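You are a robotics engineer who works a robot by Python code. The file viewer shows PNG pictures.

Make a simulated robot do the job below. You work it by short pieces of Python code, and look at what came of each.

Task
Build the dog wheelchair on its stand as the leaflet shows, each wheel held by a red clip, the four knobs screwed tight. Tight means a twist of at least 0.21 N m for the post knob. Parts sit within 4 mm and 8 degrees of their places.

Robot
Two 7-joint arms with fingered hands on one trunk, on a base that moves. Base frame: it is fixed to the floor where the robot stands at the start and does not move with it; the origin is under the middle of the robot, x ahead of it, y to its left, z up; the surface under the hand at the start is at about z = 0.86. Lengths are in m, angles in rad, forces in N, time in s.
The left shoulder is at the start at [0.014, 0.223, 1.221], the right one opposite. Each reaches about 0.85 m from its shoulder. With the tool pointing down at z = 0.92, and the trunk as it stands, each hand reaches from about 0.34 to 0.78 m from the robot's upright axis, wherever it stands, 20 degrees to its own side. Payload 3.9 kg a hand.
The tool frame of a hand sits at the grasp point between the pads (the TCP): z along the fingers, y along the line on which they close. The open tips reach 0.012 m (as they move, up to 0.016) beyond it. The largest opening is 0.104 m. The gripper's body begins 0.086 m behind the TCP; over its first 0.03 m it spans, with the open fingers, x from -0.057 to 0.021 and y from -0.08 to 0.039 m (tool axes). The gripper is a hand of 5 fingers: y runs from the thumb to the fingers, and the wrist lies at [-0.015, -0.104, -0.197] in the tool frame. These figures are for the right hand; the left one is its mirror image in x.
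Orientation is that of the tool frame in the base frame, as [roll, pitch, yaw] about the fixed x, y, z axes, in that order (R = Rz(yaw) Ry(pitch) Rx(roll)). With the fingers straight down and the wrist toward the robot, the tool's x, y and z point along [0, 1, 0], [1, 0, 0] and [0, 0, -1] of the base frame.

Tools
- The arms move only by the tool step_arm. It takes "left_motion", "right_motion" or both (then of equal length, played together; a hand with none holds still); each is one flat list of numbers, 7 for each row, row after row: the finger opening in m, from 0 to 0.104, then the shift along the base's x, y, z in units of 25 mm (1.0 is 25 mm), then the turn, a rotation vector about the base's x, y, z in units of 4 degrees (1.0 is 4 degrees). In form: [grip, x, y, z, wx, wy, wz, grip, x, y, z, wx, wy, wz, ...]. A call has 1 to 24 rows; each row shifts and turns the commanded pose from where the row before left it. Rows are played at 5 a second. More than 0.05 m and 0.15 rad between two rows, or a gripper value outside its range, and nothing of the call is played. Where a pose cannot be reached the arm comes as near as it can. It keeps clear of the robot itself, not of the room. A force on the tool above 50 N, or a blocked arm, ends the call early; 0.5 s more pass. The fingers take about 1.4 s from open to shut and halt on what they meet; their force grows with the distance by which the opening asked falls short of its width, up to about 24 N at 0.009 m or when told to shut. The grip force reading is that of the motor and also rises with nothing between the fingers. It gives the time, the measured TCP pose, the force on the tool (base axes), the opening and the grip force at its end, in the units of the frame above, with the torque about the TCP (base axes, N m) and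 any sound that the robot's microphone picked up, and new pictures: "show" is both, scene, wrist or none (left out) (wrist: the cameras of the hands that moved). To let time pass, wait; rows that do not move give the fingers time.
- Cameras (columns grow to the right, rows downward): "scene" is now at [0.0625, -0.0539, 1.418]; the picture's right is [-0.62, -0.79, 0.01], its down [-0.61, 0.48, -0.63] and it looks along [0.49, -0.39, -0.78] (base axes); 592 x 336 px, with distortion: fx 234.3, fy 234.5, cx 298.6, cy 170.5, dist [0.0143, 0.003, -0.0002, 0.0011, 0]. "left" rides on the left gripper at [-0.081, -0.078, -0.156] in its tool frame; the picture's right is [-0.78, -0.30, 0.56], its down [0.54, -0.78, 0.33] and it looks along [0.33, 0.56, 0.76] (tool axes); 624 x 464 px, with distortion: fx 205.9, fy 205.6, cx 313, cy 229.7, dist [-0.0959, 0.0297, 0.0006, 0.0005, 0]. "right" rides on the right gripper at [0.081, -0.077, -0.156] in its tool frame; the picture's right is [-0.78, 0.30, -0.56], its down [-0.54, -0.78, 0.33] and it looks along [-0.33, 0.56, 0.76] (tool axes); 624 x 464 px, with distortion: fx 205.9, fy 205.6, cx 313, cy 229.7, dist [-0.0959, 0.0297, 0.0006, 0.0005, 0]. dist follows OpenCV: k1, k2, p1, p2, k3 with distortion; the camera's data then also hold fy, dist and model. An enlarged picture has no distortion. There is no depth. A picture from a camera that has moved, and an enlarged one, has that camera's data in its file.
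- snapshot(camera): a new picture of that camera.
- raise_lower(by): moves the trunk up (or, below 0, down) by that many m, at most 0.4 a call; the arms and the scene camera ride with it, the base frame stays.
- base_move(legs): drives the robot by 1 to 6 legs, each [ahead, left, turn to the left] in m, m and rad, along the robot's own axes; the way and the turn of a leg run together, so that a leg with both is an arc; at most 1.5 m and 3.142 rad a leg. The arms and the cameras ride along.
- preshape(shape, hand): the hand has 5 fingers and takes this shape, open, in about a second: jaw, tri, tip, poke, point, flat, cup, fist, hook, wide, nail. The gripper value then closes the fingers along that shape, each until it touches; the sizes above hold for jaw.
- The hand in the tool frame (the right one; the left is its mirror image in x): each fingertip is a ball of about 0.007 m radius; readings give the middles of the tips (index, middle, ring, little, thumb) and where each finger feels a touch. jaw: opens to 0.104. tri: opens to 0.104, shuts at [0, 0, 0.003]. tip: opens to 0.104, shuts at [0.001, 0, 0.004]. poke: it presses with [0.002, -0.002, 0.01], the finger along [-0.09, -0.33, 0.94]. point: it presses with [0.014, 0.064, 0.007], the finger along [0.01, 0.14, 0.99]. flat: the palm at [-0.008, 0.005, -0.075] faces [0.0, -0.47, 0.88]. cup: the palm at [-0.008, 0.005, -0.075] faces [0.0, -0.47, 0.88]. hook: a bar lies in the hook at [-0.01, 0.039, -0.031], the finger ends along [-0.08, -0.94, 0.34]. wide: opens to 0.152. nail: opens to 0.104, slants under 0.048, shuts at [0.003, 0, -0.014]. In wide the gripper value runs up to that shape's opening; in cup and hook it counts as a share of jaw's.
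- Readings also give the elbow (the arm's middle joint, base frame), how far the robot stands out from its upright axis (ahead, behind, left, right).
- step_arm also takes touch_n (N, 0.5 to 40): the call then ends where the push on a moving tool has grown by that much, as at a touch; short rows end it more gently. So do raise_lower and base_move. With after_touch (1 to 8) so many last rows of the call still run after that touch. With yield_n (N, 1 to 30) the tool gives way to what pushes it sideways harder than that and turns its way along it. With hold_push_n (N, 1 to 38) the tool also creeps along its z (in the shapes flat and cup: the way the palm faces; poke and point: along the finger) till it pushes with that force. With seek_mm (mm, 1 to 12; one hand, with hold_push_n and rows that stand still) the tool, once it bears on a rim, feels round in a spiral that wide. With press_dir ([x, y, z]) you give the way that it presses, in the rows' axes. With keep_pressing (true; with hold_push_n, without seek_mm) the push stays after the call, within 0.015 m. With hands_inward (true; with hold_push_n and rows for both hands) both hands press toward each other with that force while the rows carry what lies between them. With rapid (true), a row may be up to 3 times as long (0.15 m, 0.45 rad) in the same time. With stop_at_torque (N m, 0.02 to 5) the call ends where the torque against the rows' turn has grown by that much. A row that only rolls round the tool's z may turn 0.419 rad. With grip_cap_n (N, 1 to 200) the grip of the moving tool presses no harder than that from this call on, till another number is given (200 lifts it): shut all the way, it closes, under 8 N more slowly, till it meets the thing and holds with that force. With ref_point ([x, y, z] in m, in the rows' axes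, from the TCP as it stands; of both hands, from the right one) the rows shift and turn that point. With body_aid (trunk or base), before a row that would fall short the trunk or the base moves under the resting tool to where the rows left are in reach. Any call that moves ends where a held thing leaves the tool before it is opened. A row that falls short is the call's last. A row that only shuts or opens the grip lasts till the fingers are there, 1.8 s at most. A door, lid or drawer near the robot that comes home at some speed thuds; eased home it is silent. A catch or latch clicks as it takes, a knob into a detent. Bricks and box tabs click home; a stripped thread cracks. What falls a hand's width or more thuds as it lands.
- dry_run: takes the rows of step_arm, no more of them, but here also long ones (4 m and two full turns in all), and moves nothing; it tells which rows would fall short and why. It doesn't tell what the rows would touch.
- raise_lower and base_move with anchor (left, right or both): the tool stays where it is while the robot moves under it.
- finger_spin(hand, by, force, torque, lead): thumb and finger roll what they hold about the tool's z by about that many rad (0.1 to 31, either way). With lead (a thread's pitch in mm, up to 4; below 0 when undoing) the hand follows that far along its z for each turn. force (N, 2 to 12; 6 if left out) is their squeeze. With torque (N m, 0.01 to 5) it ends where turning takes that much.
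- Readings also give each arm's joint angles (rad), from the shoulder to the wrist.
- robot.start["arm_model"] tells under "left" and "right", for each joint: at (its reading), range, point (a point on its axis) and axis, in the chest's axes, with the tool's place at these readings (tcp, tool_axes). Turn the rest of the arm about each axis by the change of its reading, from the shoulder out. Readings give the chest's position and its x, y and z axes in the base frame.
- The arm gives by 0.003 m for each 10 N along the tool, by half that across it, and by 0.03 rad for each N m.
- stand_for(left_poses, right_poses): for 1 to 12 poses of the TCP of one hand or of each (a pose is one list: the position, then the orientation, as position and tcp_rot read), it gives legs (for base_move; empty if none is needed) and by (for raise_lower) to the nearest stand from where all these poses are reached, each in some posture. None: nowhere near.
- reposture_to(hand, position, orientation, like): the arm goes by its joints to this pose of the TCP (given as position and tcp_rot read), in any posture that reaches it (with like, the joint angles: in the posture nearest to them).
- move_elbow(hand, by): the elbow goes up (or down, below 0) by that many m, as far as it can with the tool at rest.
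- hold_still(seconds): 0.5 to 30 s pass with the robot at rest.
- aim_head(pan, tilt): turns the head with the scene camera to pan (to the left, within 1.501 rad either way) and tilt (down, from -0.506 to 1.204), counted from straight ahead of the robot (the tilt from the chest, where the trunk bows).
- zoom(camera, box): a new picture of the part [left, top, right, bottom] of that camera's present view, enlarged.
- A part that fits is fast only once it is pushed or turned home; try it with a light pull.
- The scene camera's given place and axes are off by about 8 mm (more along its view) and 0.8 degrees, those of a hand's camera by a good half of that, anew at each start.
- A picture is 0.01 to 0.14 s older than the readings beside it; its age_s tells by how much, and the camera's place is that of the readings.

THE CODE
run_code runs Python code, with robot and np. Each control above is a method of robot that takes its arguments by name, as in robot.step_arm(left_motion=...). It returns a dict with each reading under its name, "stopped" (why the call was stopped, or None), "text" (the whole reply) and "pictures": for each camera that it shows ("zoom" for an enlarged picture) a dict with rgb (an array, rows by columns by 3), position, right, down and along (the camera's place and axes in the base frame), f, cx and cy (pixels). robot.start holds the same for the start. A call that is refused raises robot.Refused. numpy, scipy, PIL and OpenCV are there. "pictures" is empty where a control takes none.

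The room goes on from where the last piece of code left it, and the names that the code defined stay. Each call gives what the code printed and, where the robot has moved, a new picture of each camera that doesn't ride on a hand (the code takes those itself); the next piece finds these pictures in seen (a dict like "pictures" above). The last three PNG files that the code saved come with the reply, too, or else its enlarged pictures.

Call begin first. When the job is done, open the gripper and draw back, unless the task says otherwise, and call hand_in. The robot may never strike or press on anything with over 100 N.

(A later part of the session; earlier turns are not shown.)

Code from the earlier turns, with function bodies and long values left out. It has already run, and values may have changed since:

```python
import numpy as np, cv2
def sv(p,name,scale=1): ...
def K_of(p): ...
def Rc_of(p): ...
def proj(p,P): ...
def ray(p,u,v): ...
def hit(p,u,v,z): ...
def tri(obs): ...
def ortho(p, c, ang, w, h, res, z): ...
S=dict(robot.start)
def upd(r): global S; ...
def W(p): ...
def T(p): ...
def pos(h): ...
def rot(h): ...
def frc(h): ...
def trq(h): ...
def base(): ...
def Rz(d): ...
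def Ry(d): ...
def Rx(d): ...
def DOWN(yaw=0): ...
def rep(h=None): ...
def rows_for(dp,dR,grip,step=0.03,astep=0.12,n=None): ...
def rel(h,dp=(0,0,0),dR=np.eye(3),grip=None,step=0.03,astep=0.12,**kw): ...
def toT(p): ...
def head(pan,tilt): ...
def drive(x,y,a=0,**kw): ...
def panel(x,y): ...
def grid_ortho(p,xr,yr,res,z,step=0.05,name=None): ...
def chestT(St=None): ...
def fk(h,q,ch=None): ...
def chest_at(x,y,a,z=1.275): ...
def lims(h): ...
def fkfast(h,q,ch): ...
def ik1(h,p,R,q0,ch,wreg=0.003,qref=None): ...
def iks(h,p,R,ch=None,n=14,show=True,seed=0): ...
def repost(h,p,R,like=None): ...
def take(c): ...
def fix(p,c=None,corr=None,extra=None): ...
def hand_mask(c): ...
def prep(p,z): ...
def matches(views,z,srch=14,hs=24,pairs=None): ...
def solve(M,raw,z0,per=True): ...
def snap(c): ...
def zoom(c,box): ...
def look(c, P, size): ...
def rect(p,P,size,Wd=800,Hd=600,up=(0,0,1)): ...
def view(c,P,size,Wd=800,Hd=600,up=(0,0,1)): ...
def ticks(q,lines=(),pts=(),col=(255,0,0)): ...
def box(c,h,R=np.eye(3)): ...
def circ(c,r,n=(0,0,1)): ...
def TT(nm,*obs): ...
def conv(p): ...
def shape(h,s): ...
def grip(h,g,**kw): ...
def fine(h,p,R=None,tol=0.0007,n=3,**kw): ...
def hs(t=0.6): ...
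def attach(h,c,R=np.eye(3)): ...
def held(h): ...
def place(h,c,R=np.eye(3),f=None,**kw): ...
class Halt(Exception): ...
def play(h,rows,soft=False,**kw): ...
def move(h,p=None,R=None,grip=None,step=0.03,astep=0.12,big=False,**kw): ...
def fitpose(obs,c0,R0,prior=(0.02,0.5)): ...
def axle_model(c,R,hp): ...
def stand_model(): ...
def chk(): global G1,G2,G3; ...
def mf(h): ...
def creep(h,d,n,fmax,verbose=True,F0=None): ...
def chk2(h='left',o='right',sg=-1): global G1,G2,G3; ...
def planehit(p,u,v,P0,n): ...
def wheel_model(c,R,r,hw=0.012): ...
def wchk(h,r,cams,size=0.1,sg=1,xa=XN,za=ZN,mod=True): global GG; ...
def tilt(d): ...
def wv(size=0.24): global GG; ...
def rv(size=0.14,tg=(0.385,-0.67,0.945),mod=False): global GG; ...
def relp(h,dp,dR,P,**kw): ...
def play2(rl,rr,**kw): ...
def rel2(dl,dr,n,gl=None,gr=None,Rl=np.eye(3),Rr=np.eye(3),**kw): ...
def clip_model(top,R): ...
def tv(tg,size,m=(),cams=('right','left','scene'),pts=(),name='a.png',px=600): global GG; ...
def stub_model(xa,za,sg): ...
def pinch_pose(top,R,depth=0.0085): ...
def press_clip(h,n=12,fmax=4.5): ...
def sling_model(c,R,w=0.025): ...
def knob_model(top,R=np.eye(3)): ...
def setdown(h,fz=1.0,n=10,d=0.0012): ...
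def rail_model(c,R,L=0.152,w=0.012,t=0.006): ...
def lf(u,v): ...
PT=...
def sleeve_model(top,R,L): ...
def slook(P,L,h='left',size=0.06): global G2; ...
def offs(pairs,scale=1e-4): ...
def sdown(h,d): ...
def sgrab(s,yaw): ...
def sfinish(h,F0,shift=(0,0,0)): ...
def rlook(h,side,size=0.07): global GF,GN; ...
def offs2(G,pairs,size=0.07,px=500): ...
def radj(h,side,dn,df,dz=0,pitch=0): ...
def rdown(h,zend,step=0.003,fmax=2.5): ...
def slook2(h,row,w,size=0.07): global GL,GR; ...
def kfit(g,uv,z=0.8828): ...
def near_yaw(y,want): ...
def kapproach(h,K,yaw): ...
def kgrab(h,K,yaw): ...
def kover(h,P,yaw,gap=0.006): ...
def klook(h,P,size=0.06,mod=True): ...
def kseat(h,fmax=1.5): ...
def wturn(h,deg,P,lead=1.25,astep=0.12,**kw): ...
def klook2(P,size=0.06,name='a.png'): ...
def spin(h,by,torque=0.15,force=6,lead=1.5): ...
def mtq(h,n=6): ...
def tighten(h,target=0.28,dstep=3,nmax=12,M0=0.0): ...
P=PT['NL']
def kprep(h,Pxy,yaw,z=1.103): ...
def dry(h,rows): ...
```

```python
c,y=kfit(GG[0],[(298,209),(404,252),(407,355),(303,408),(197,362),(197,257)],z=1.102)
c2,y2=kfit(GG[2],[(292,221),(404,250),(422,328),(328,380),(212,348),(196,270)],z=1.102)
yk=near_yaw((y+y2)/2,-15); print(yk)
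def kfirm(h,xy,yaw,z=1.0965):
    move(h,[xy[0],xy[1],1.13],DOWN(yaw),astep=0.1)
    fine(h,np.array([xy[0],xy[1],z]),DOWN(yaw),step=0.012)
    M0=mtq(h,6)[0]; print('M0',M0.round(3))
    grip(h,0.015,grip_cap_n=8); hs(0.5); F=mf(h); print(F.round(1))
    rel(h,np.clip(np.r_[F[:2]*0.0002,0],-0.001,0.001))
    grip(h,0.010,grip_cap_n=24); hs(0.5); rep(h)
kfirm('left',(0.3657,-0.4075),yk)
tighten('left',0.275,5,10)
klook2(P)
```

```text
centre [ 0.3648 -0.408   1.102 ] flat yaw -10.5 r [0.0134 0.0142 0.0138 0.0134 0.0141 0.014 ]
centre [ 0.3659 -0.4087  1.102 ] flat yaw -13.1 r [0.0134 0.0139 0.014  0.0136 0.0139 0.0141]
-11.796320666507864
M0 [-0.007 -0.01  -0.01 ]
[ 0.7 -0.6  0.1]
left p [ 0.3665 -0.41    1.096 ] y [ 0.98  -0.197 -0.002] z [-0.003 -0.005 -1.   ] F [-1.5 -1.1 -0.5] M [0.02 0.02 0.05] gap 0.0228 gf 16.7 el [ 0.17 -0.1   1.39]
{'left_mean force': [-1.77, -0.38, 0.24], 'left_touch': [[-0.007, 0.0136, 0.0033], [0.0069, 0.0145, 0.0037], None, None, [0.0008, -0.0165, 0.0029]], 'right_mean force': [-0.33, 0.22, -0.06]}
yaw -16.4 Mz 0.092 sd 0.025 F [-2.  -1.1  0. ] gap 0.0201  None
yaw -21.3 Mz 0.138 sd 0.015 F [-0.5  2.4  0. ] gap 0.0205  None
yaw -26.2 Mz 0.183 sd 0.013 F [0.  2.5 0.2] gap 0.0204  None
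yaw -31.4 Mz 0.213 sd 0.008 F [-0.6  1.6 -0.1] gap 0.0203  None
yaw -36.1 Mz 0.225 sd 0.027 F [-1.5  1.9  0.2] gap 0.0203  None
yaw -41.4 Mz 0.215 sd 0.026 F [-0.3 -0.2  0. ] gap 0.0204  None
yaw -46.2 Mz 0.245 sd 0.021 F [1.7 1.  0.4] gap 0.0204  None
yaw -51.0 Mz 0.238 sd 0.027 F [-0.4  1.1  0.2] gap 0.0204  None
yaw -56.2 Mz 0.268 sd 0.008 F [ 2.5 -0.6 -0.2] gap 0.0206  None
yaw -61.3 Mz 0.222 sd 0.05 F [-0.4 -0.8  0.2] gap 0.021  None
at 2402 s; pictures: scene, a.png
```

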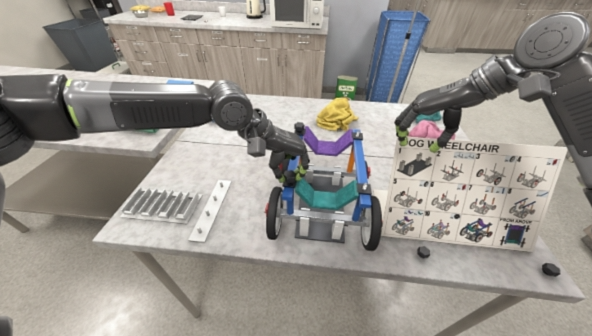

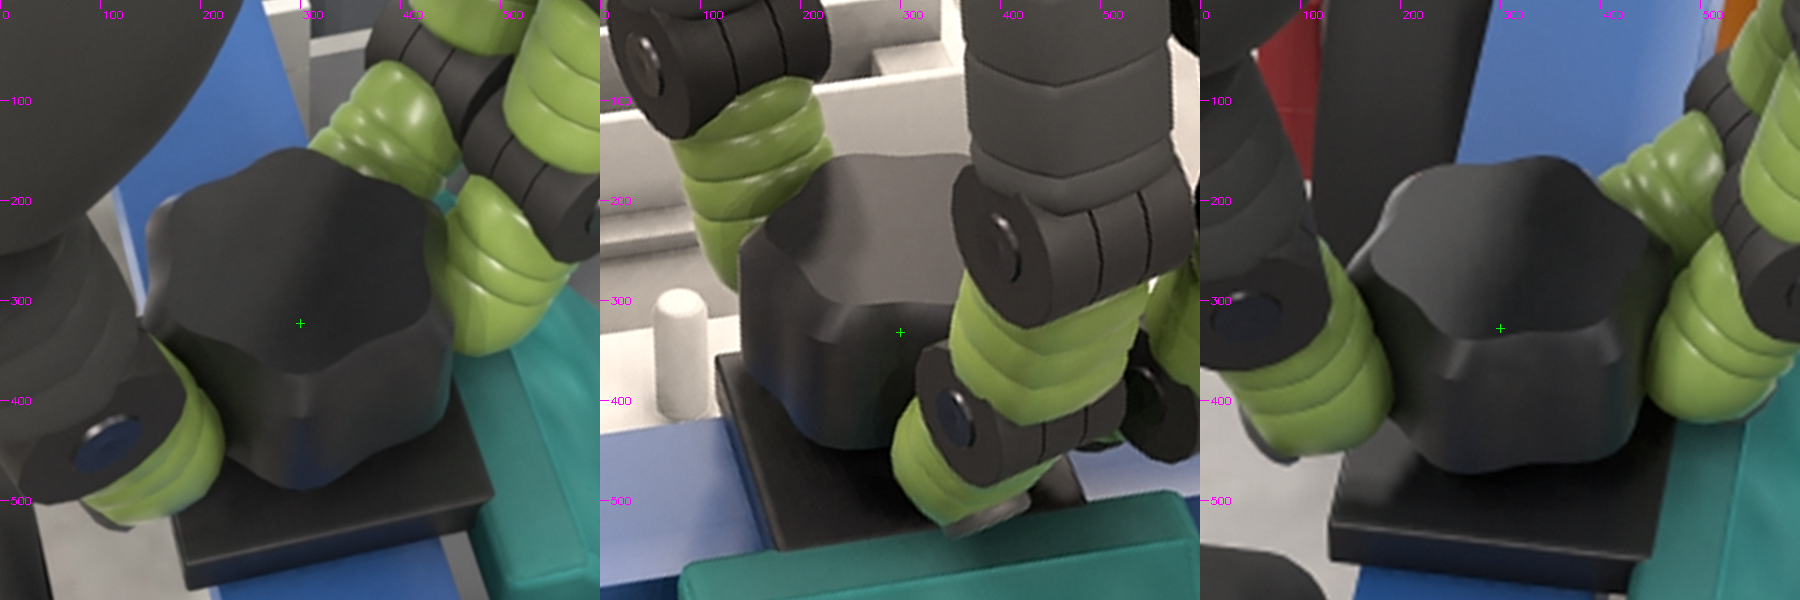

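```python
print(mtq('left',8))
tighten('left',0.29,5,4)
print(mtq('left',10),S['left_joint angles'])
klook2(P)
```

```text
(array([-0.026995  , -0.00644846,  0.23625   ]), array([0.02181908, 0.0170621 , 0.03533324]), array([-0.59818033, -0.97076435,  0.10125   ]))
yaw -66.0 Mz 0.303 sd 0.015 F [1.3 0.7 0.1] gap 0.0205  None
(array([-0.02684534, -0.02757404,  0.263     ]), array([0.01689018, 0.01355441, 0.02147091]), array([ 1.36717146,  0.67294516, -0.06      ])) [1.812, 0.682, -1.854, 1.737, 1.855, -0.777, -0.188]
at 2414 s; pictures: scene, a.png
```

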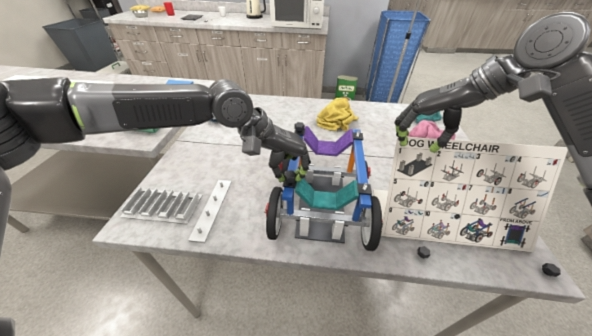

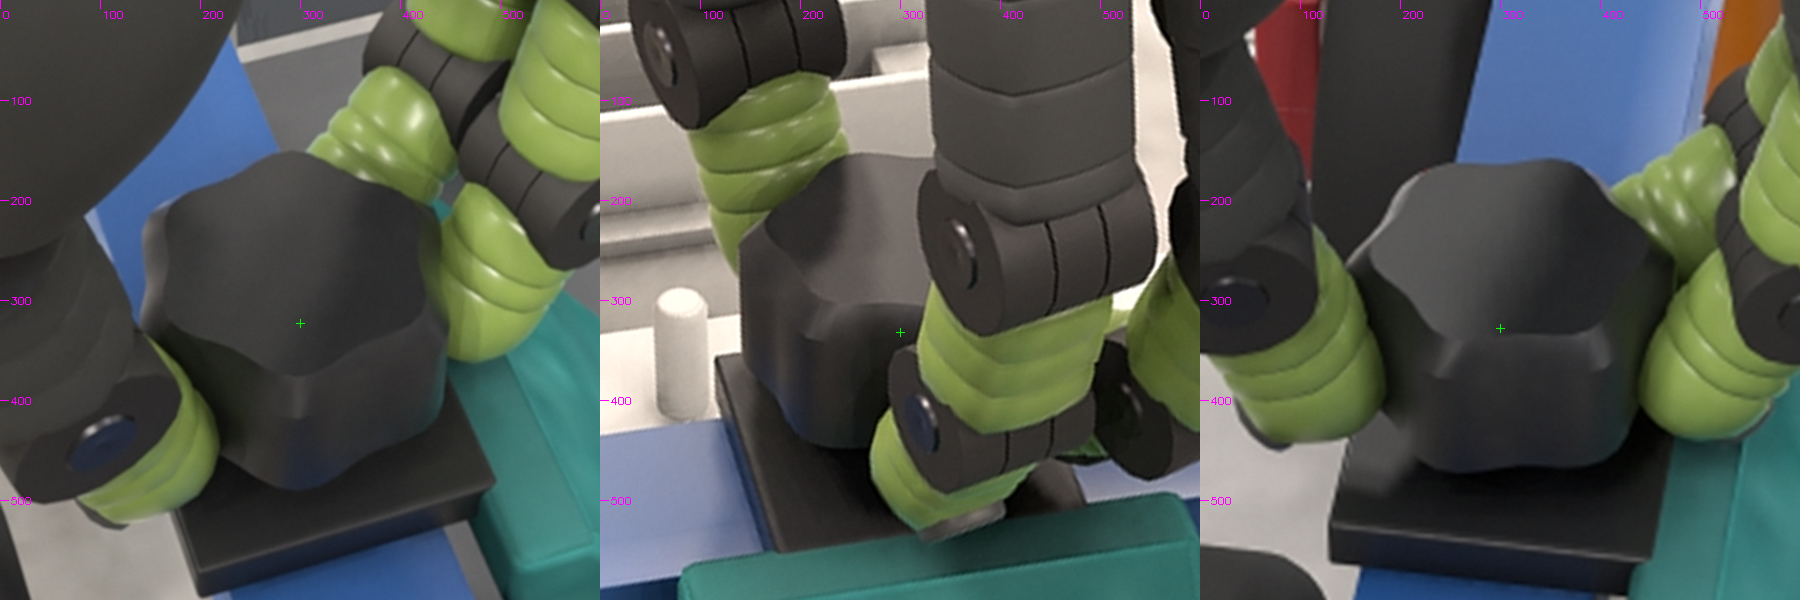

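```python
tighten('left',0.32,4,2)
print(mtq('left',10),S['left_joint angles'])
grip('left',0.046); hs(0.5); print(mtq('left',6))
rel('left',[0,0,0.07],step=0.02); hs(0.5); rep('left')
klook2(P,0.1)
```

```text
yaw -69.8 Mz 0.315 sd 0.009 F [0.6 1.  0.3] gap 0.0207  None
yaw -73.8 Mz 0.31 sd 0.01 F [-0.8 -1.   0.1] gap 0.0205  None
(array([-0.02285045, -0.0185164 ,  0.294     ]), array([0.0196449 , 0.01729387, 0.032     ]), array([-0.34832403, -0.71966685,  0.143     ])) [1.773, 0.668, -1.812, 1.669, 1.979, -0.841, -0.428]
(array([-0.00596124, -0.00767516, -0.01666667]), array([0.02486988, 0.01592832, 0.00942809]), array([ 0.02447605,  0.06133542, -0.015     ]))
left p [ 0.3652 -0.4083  1.1656] y [ 0.267 -0.964 -0.002] z [-0.01  -0.001 -1.   ] F [ 0.2 -0.5  0.1] M [0.01 0.01 0.01] gap 0.0453 gf 0.1 el [ 0.16 -0.06  1.36]
{'left_mean force': [0.33, -0.11, -0.12], 'right_mean force': [0.19, 0.04, 0.08]}
at 2432 s; pictures: scene, a.png
```

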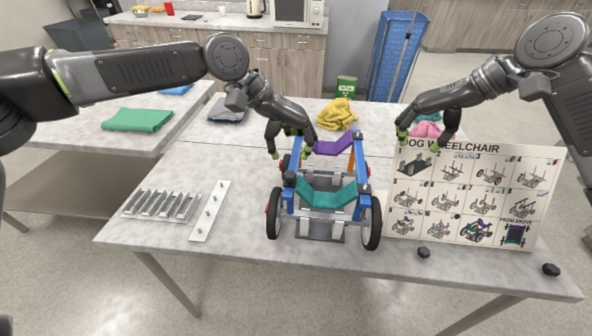

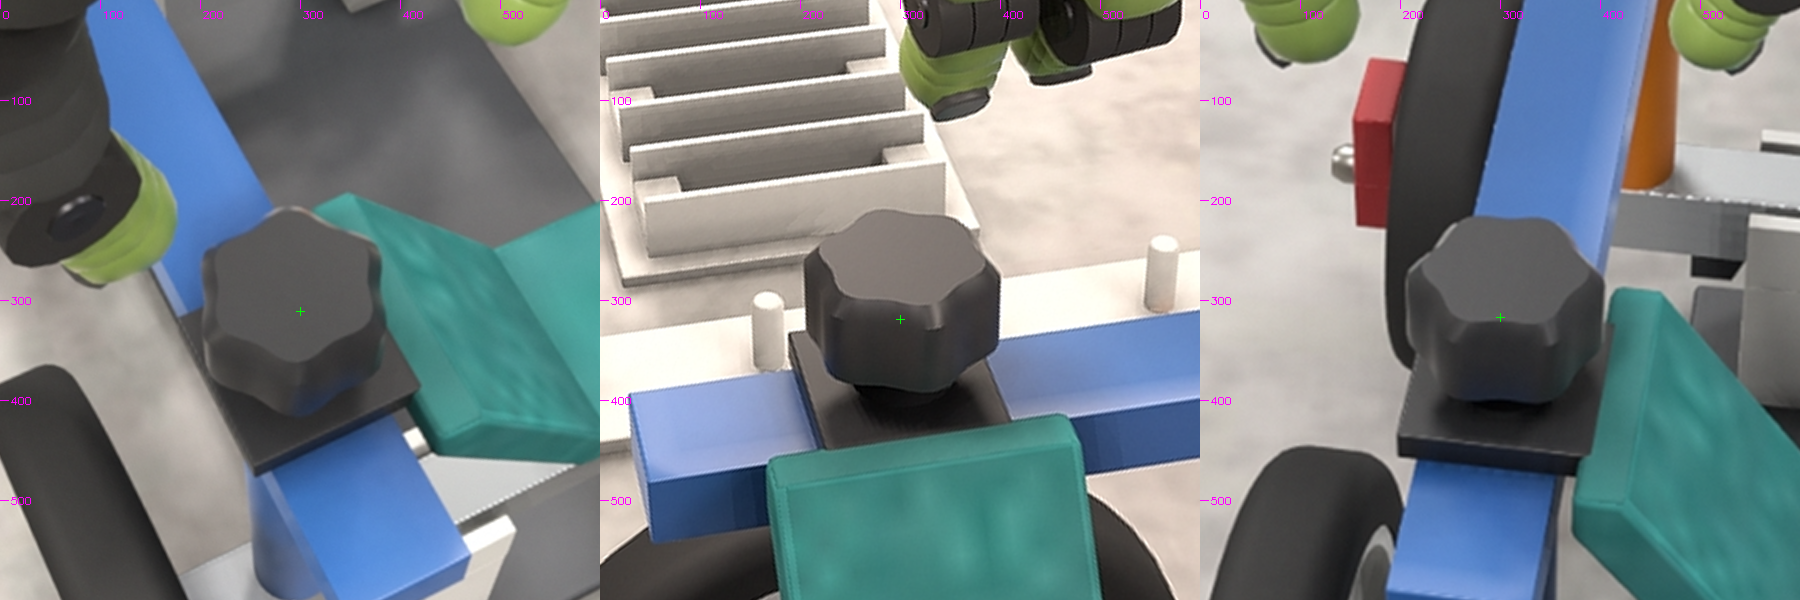

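```python
move('left',[0.40,-0.29,1.19],DOWN(-72),step=0.025,astep=0.08)
drive(-0.11,-0.53)
shape('right','tri'); grip('right',0.046)
K=np.array([0.333,-0.788,0.8828])
move('right',[0.333,-0.788,1.17],DOWN(0),step=0.025,astep=0.08)
head(-0.3,0.9); hs(0.6); rep(); print(S['right_fingertips'],S['right_joint angles'])
tv(K,0.08,knob_model(K,Rz(0)),cams=('right','left','scene'),pts=[K])
for y in(0,-30): iks('right',K+[0,0,-0.0045],DOWN(y)); print()
```

```text
base [-0.112 -0.531 -0.005] None
left p [ 0.3993 -0.3427  1.1903] y [ 0.304 -0.953 -0.002] z [ 0.004  0.003 -1.   ] F [ 0.2 -0.2 -0.2] M [-0.01 -0.   -0.04] gap 0.0453 gf 0.0 el [ 0.13 -0.08  1.35]
right p [ 0.3354 -0.7884  1.1693] y [ 1.     0.    -0.004] z [-0.004  0.002 -1.   ] F [-0.1  0.7  0.4] M [ 0.01 -0.01  0.  ] gap 0.0467 gf 0.0 el [ 0.08 -1.02  1.21]
{'left_mean force': [-0.08, 0.21, -0.25], 'right_mean force': [0.39, -0.04, -0.03]}
[[0.0084, 0.0304, 0.004], [-0.0083, 0.0301, 0.0038], [-0.0253, -0.0078, -0.0554], [-0.0371, -0.0074, -0.0615], [-0.0001, -0.0309, 0.0033]] [1.115, 0.962, -0.686, 2.112, 1.047, -1.737, 0.838]
m 0.58 [ 0.12  0.48 -0.21  1.94  0.3  -1.3   0.36] el [-0.05 -0.9   0.99] wr [ 0.23 -0.8   1.08]
m 0.58 [ 0.42  0.91 -0.8   1.94  0.44 -1.11  0.88] el [-0.   -1.    1.09] wr [ 0.23 -0.8   1.08]
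m 0.58 [ 0.51  0.95 -0.92  1.94  0.45 -1.08  0.95] el [ 0.01 -1.01  1.11] wr [ 0.23 -0.8   1.08]
m 0.58 [ 0.79  1.03 -1.28  1.94  0.46 -0.99  1.15] el [ 0.03 -1.02  1.15] wr [ 0.23 -0.8   1.08]
m 0.58 [ 1.01  1.05 -1.56  1.94  0.46 -0.94  1.28] el [ 0.05 -1.02  1.18] wr [ 0.23 -0.8   1.08]
m 0.58 [ 0.86  1.04 -1.38  1.94  0.46 -0.98  1.19] el [ 0.04 -1.02  1.16] wr [ 0.23 -0.8   1.08]
m 0.50 [ 0.09  0.1   0.09  1.94  0.14 -1.39 -0.05] el [-0.05 -0.79  0.96] wr [ 0.23 -0.8   1.08]
m 0.18 [ 0.69  1.01 -1.16  1.94 -2.68  1.02 -2.05] el [ 0.03 -1.02  1.14] wr [ 0.23 -0.8   1.08]

m 0.56 [ 0.77  0.88 -1.24  1.93  0.35 -1.44  1.61] el [ 0.06 -0.99  1.12] wr [ 0.23 -0.75  1.08]
m 0.52 [ 0.56  0.81 -0.98  1.93  0.26 -1.49  1.45] el [ 0.04 -0.98  1.09] wr [ 0.24 -0.75  1.08]
m 0.48 [ 0.42  0.72 -0.77  1.93  0.18 -1.52  1.31] el [ 0.02 -0.96  1.05] wr [ 0.24 -0.75  1.08]
m 0.48 [ 0.4   0.71 -0.74  1.93  0.17 -1.53  1.29] el [ 0.01 -0.95  1.05] wr [ 0.24 -0.75  1.08]
m 0.42 [ 0.11  0.02 -0.03  1.93 -0.3  -1.47  0.49] el [-0.04 -0.76  0.96] wr [ 0.24 -0.75  1.08]
m 0.38 [ 0.11 -0.02  0.01  1.93 -0.32 -1.46  0.45] el [-0.04 -0.74  0.96] wr [ 0.24 -0.75  1.08]
m 0.34 [ 0.11 -0.07  0.04  1.93 -0.34 -1.45  0.4 ] el [-0.04 -0.73  0.96] wr [ 0.24 -0.75  1.08]
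m 0.20 [ 1.19  0.89 -1.78  1.93 -2.66  1.33 -1.27] el [ 0.1  -0.99  1.19] wr [ 0.24 -0.75  1.08]
at 2444 s; pictures: scene, a.png
```

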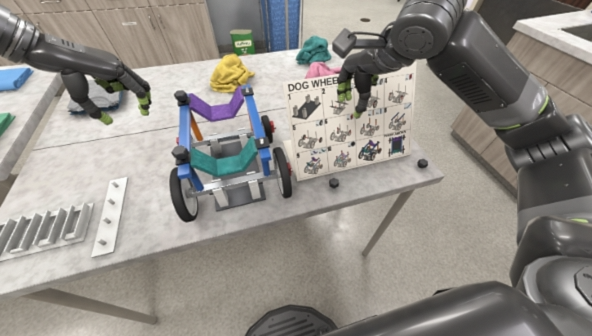

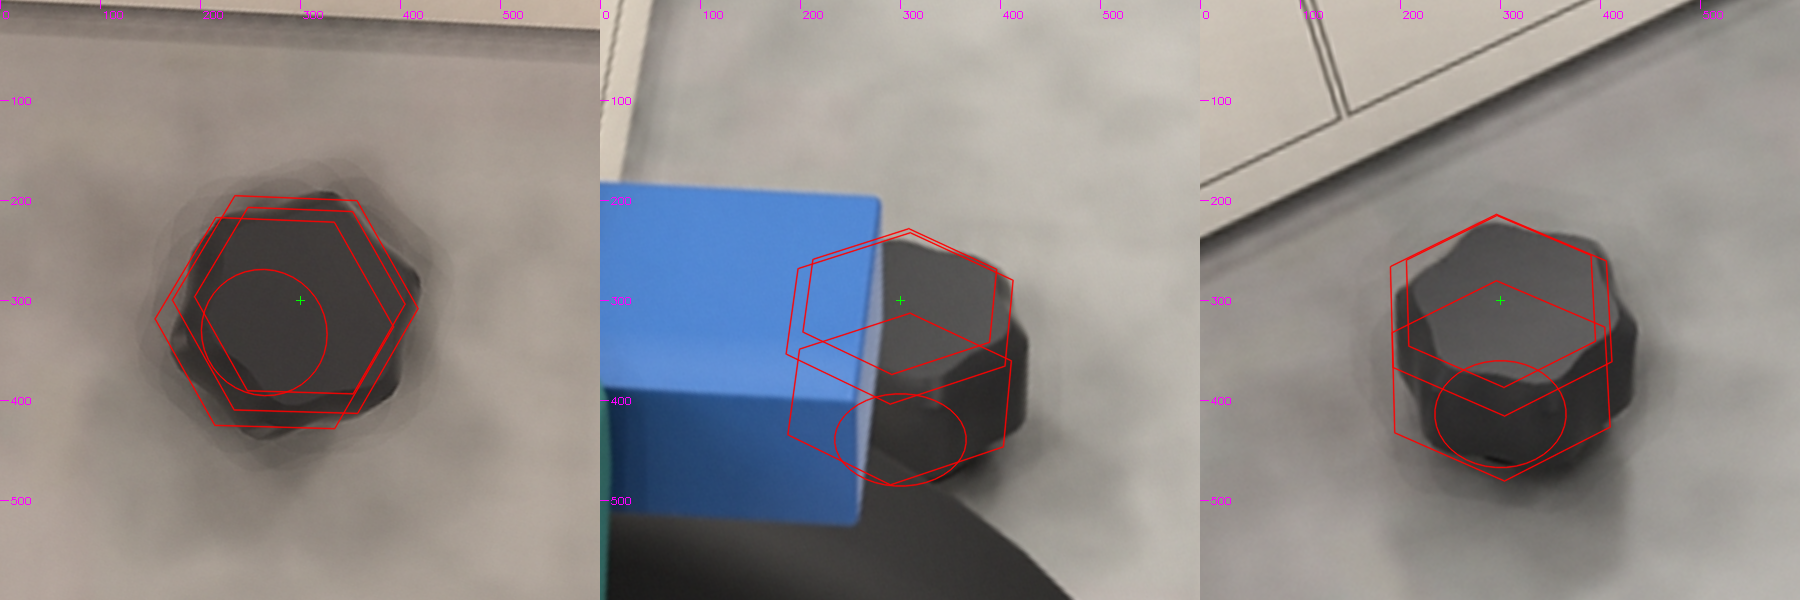

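```python
c,y=kfit(GG[2],[(290,225),(388,240),(417,315),(350,383),(248,369),(213,290)])
c2,y2=kfit(GG[0],[(328,200),(408,278),(382,382),(280,406),(208,330),(230,225)])
print(hit(GG[0],300,14,0.862), hit(GG[2],300,98,0.862))
```

```text
centre [ 0.3313 -0.7897  0.8828] flat yaw 17.2 r [0.0136 0.0142 0.0134 0.0138 0.0142 0.0141]
centre [ 0.3326 -0.7889  0.8828] flat yaw 16.1 r [0.0145 0.0145 0.0146 0.0144 0.0139 0.0146]
[ 0.37797902 -0.79212876  0.862     ] [ 0.37649952 -0.81503173  0.862     ]
at 2444 s; pictures: none, as the robot has not moved
```

```python
K=np.array([0.3322,-0.7892,0.8828]); yk=15
move('right',K+[0,0,0.12],DOWN(yk),step=0.025,astep=0.08)
move('right',K+[0,0,0.03],DOWN(yk),step=0.012,touch_n=3)
fine('right',K+[0,0,0.012],DOWN(yk),step=0.008); hs(0.6)
tips=[pos('right')+rot('right')@np.array(S['right_fingertips'][i]) for i in(0,1,4)]
tv(K,0.08,knob_model(K,Rz(16.5)),cams=('right','scene'),pts=tips+[K]); rep('right')
tv(K+[0,0,0.03],0.25,cams=('left','scene'),name='b.png')
```

```text
right p [ 0.332  -0.7903  0.8934] y [ 0.965  0.262 -0.   ] z [-0.001  0.002 -1.   ] F [0.  0.  0.4] M [ 0.    0.02 -0.02] gap 0.0466 gf 0.0 el [ 0.   -1.02  1.12]
{'left_mean force': [-0.03, 0.48, 0.01], 'right_mean force': [0.03, 0.14, 0.1]}
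at 2453 s; pictures: scene, a.png, b.png
```

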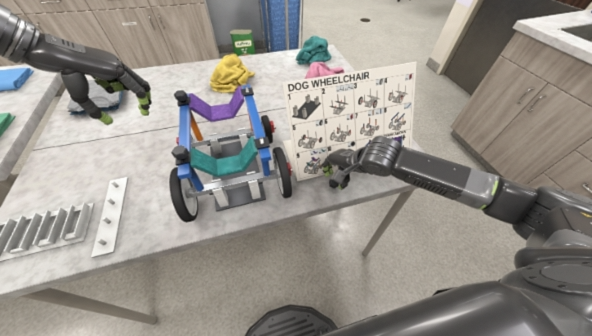

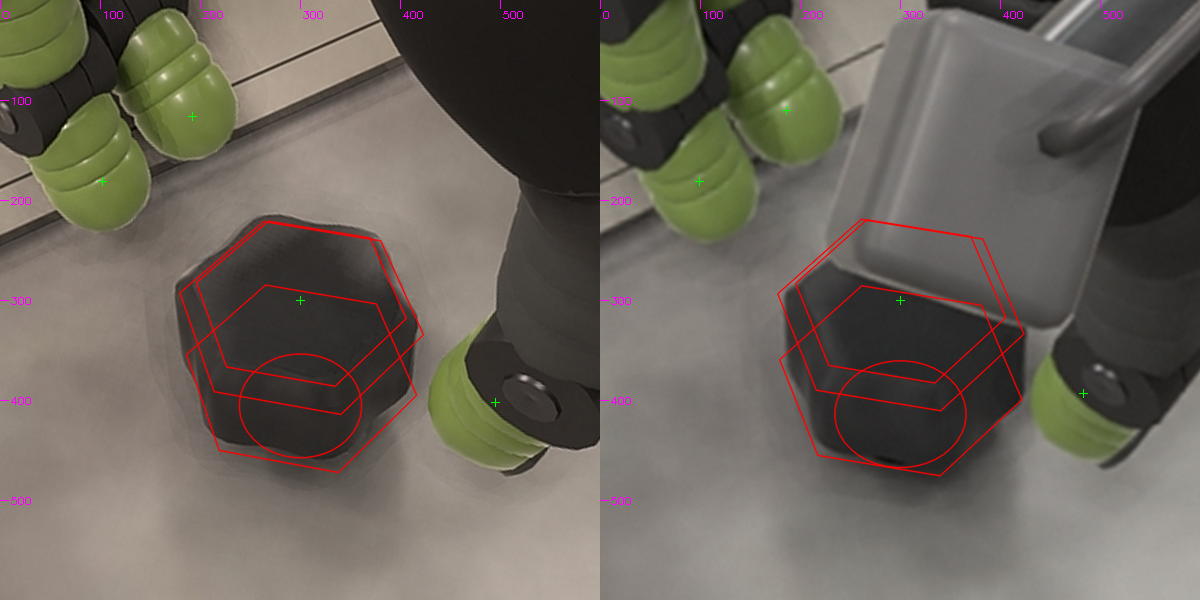

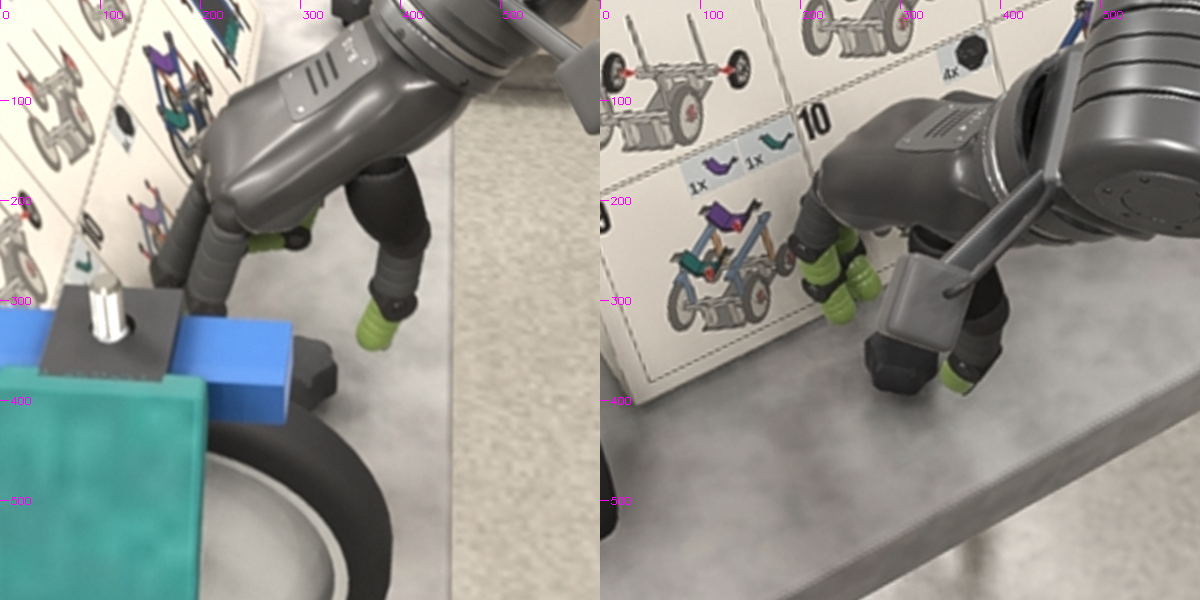

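```python
K=K+[0.0002,0.0003,0]
move('right',K+[0,0,-0.002],DOWN(yk),step=0.005,touch_n=2.5)
kgrab('right',K,yk)
c,R=held('right'); tv(c,0.08,knob_model(c,R),cams=('right','left','scene'),pts=[c])
```

```text
[ 0.3317 -0.7874  0.8784] 0.0243 7.9 [[0.0053, 0.0128, 0.004], [-0.0081, 0.0137, 0.0037], None, None, [-0.0008, -0.0159, 0.0033]]
0.0242 8.1 [[0.0069, 0.0128, 0.004], [-0.0083, 0.0142, 0.0036], None, None, [-0.001, -0.0164, 0.0027]]
at 2460 s; pictures: scene, a.png
```

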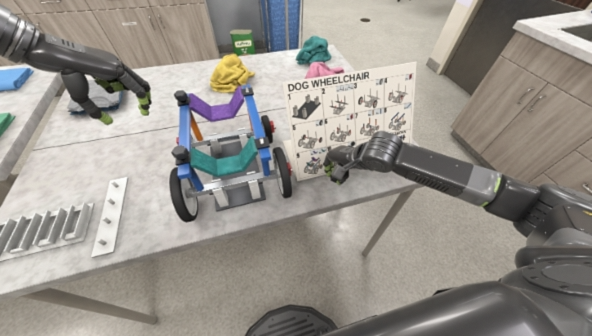

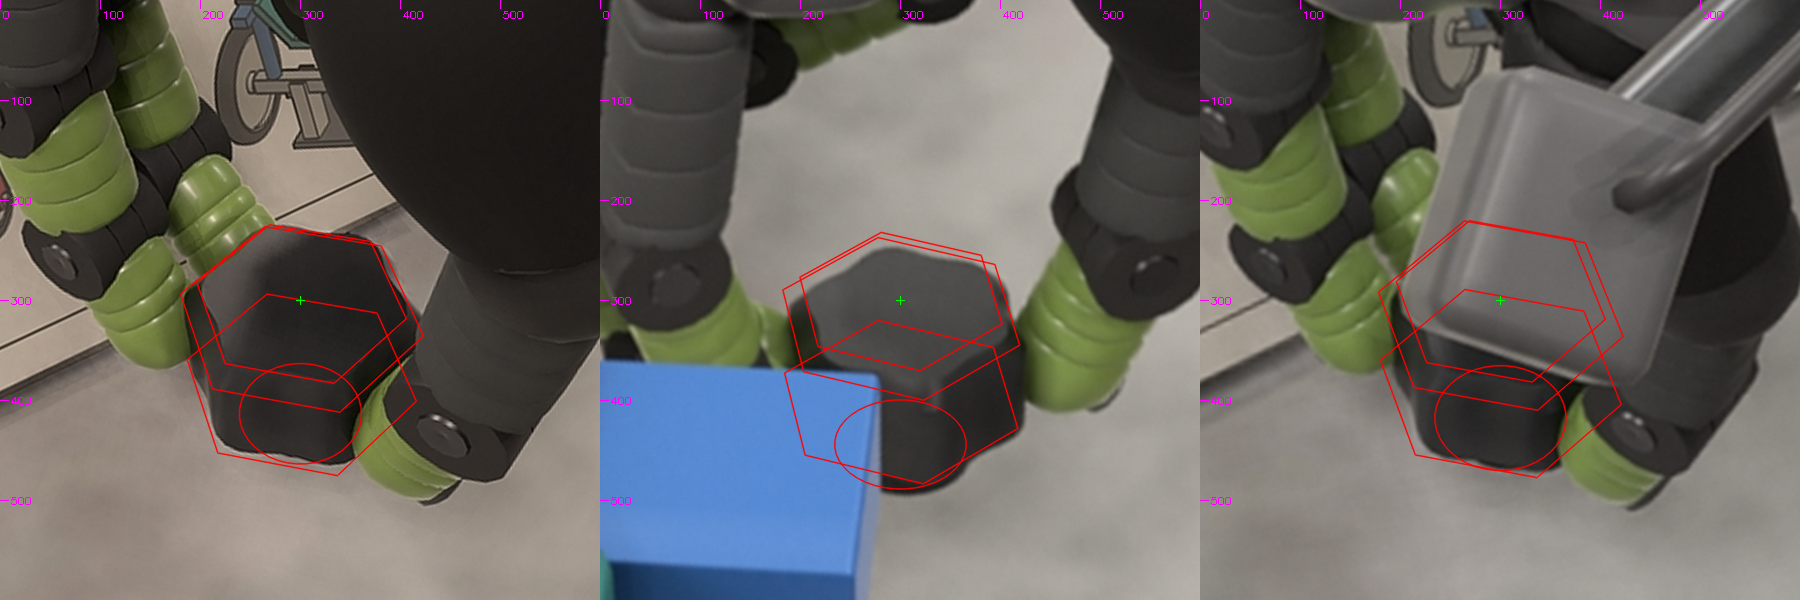

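```python
move('right',[0.333,-0.785,1.17],DOWN(30),step=0.025,astep=0.08)
P=PT['NR']
head(0,0.8)
move('right',[P[0],P[1],1.17],DOWN(70),step=0.025,astep=0.08); print(S['right_joint angles'])
kover('right',P,70); klook('right',P); rep('right')
```

```text
[1.286, 0.49, -0.853, 1.649, 1.459, -1.522, -0.197]
[ 0.3651 -0.5887  1.1201] [array([-0.97, -0.23]), array([ 0.39, -0.92]), array([-0.14, -0.99])]
right p [ 0.3635 -0.5885  1.1157] y [ 0.341  0.94  -0.007] z [-0.001 -0.007 -1.   ] F [-0.   0.3  0.2] M [ 0.03 -0.01 -0.02] gap 0.0253 gf 8.0 el [ 0.17 -0.9   1.18]
{'left_mean force': [-0.05, 0.27, -0.24], 'right_mean force': [0.13, 0.31, -0.25], 'right_touch': [[0.0054, 0.013, 0.0038], [-0.0082, 0.0144, 0.0044], None, None, [-0.0018, -0.0153, 0.0035]]}
at 2470 s; pictures: scene, a.png
```

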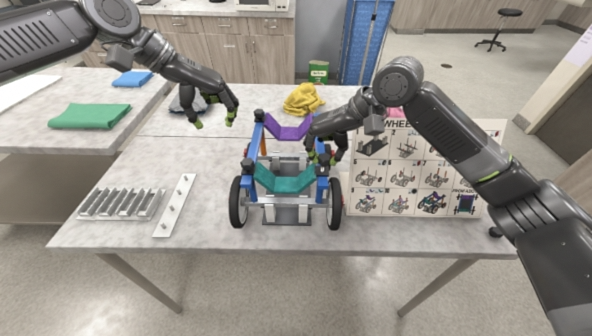

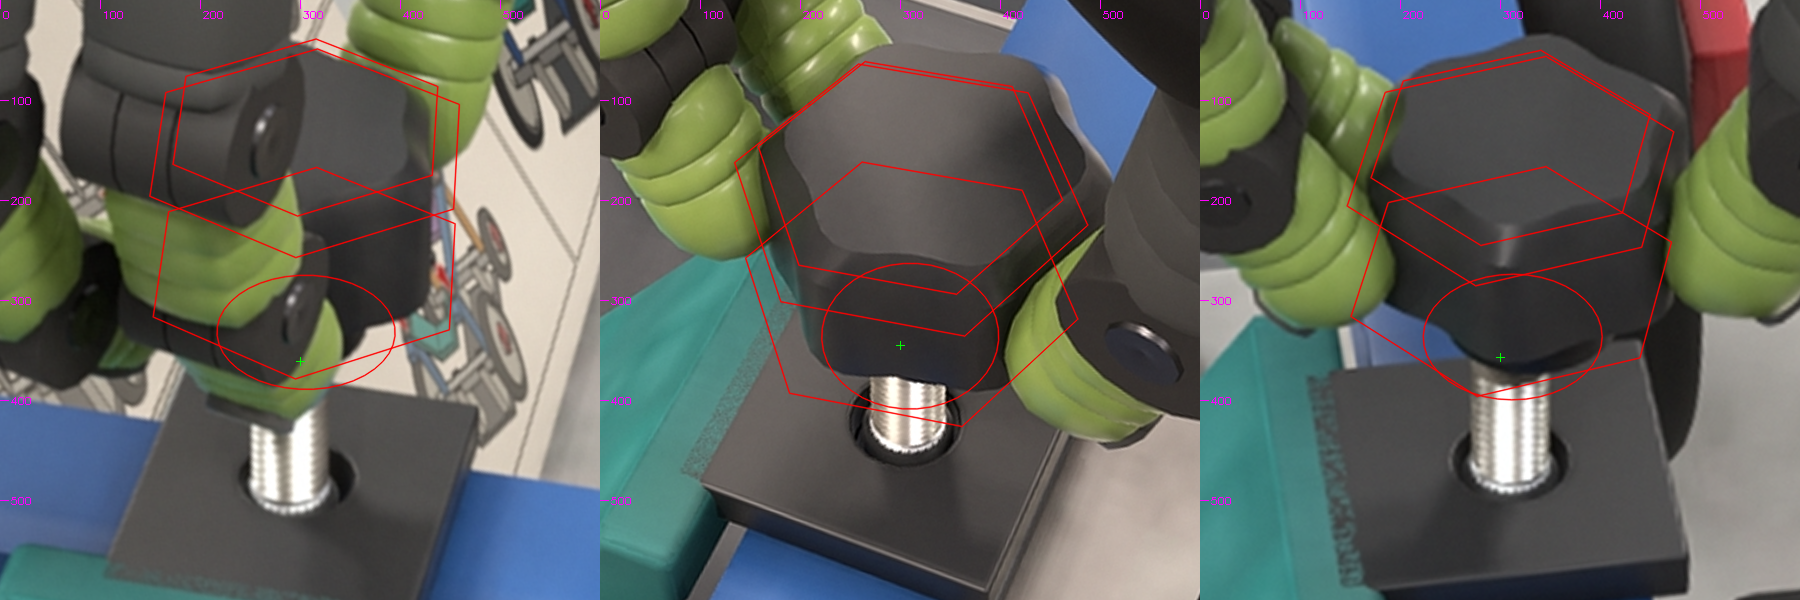

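```python
d=offs([(0,286,289),(1,332,309),(2,328,311)])
rel('right',d); hs(0.8); klook('right',P,mod=False); rep('right')
```

```text
shift [-0.9  2. ] res [ 0.1  0.1 -0.1]
[ 0.3636 -0.5875  1.1218] [array([-0.97, -0.23]), array([ 0.37, -0.93]), array([-0.14, -0.99])]
right p [ 0.3621 -0.5872  1.1174] y [ 0.341  0.94  -0.007] z [-0.001 -0.007 -1.   ] F [-0.2  0.   0.7] M [0.03 0.03 0.01] gap 0.0245 gf 7.9 el [ 0.17 -0.9   1.18]
{'left_mean force': [-0.09, 0.25, 0.25], 'right_mean force': [0.27, 0.06, -0.21], 'right_touch': [[0.0057, 0.0132, 0.0036], [-0.0083, 0.0133, 0.0029], None, None, [-0.0008, -0.0161, 0.0028]]}
at 2471 s; pictures: scene, a.png
```

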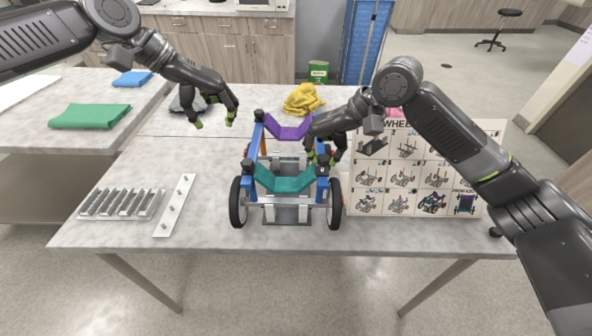

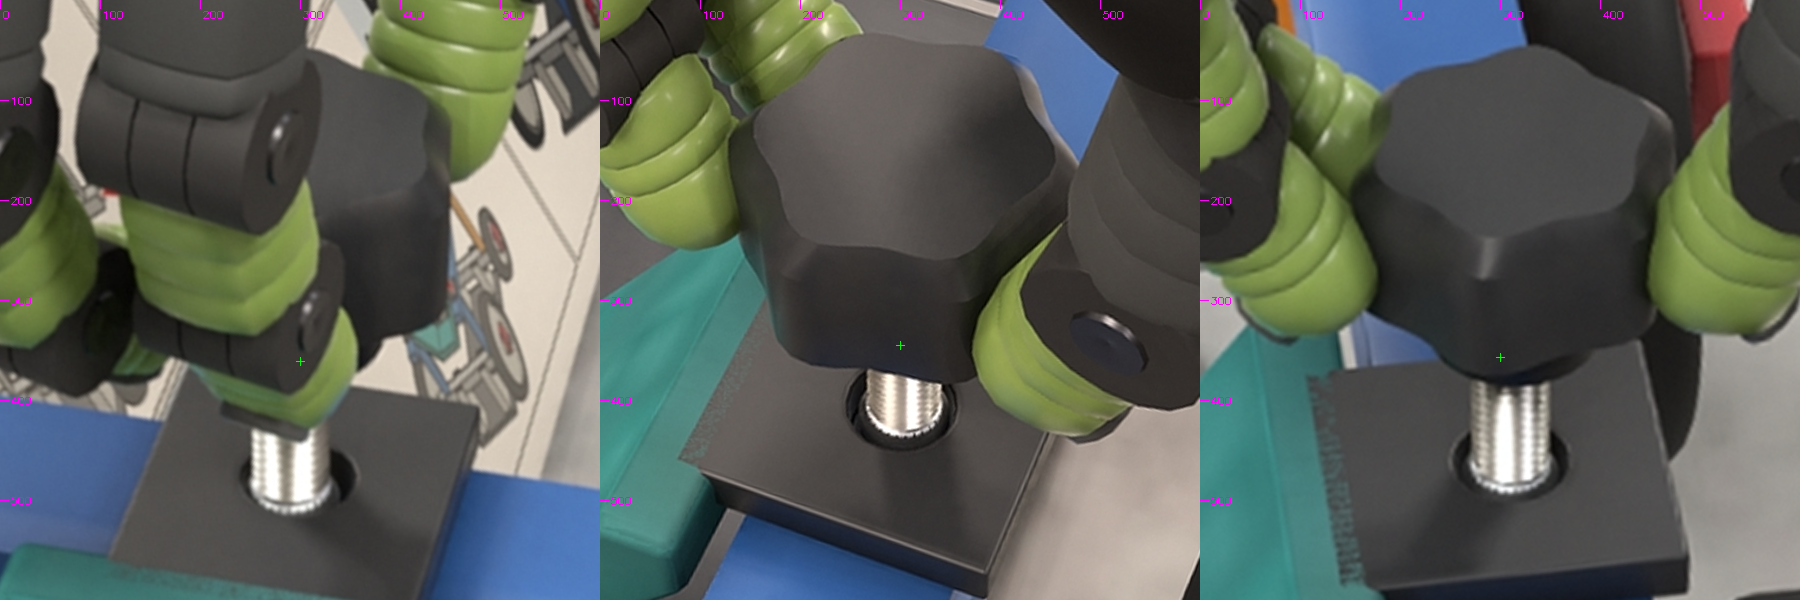

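```python
d=offs([(0,298,289),(1,304,304),(2,313,311)])
rel('right',d); F0=kseat('right'); klook('right',P,mod=False)
```

```text
shift [0.8 0.2] res [ 0.1  0.1 -0.1]
[ 0.3648 -0.5864  1.1203] [-0.2 -0.2 -0.2] [-0.02 -0.05  0.  ] 
[ 0.3651 -0.5863  1.1188] [-0.2  0.3 -0. ] [-0.02  0.02  0.  ] 
[ 0.3665 -0.5865  1.1173] [-0.1 -0.1  0.2] [0.03 0.01 0.  ] 
[ 0.3658 -0.5868  1.1161] [ 0.2 -0.3  0.4] [-0.04  0.01  0.03] 
[ 0.3652 -0.5872  1.115 ] [-0.6  0.   0.4] [ 0.01 -0.04 -0.02] 
[ 0.3654 -0.5871  1.1143] [-0.8 -0.3  0.2] [-0.04  0.05  0.01] 
[ 0.3658 -0.5867  1.1129] [-0.6 -0.1  0.2] [-0.02 -0.01  0.01] 
[ 0.3658 -0.5879  1.1123] [-1.   0.2  0.4] [0.01 0.   0.  ] 
[ 0.366  -0.5862  1.1108] [-1.  -0.3  0.1] [-0.01  0.05 -0.01] 
[ 0.3665 -0.5865  1.1098] [-0.8  0.1  0.1] [-0.02  0.02  0.  ] 
[ 0.3647 -0.5858  1.1088] [-1.2  0.2 -0.1] [-0.01  0.01  0.01] 
[ 0.3645 -0.5865  1.108 ] [-1.3 -0.8 -0.1] [-0.02  0.02 -0.02] 
[ 0.3642 -0.5863  1.1076] [-1.2 -0.8  2.3] [ 0.02 -0.   -0.02] 
[ 0.3642 -0.5863  1.1076] [array([-0.97, -0.23]), array([ 0.36, -0.93]), array([-0.14, -0.99])]
at 2485 s; pictures: scene, a.png
```

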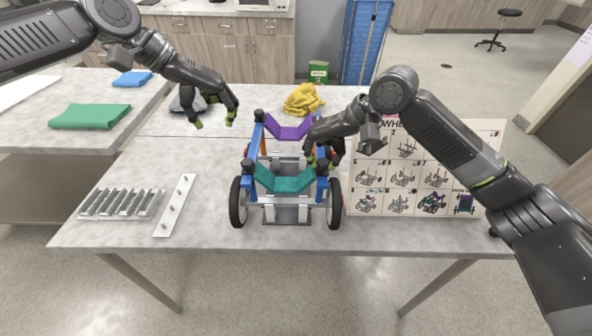

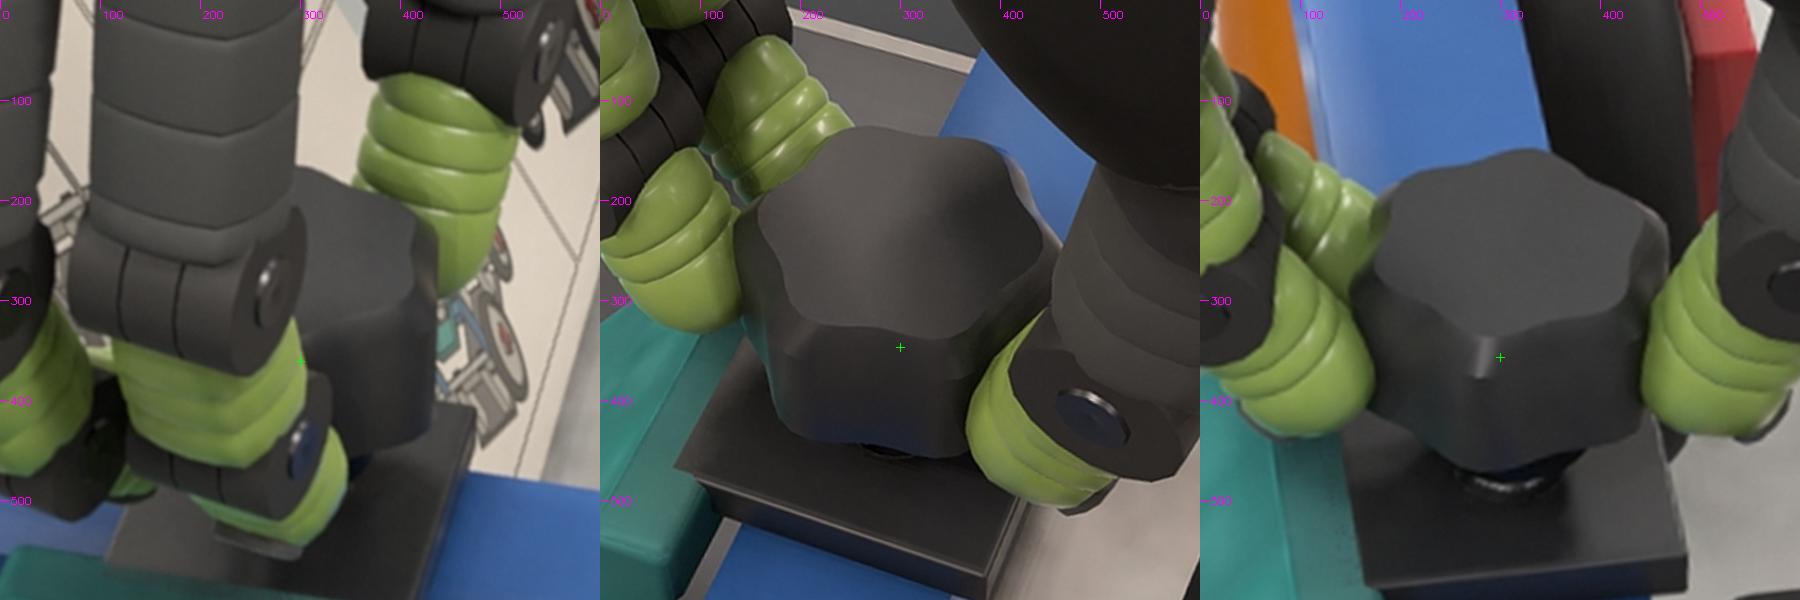

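```python
def kstart(h,P,n=4,deg=16):
    for i in range(n):
        F=mf(h); rel(h,np.clip(np.r_[F[:2]*0.0002,0],-0.0006,0.0006))
        wturn(h,deg,P,lead=1.5)
    print(S[h+'_joint angles']); hs(0.5)
hs(0.5); kstart('right',P); klook2(P)
```

```text
[ 0.3632 -0.5853  1.1014] yaw 53.8 F [0.  1.2 2.6] M [-0.    0.01  0.02] None  gf 8.7
[ 0.3637 -0.5856  1.1015] yaw 37.9 F [0.2 1.1 2.4] M [ 0.01 -0.04  0.03] None  gf 8.2
[ 0.3636 -0.5851  1.1012] yaw 22.2 F [2.2 0.8 2.6] M [-0.02 -0.02  0.  ] None  gf 7.7
[ 0.3653 -0.5854  1.1032] yaw 5.9 F [2.2 0.9 2.6] M [-0.   -0.04  0.03] None  gf 8.3
[1.157, 0.421, -1.011, 1.943, 0.707, -1.772, 1.035]
at 2493 s; pictures: scene, a.png
```

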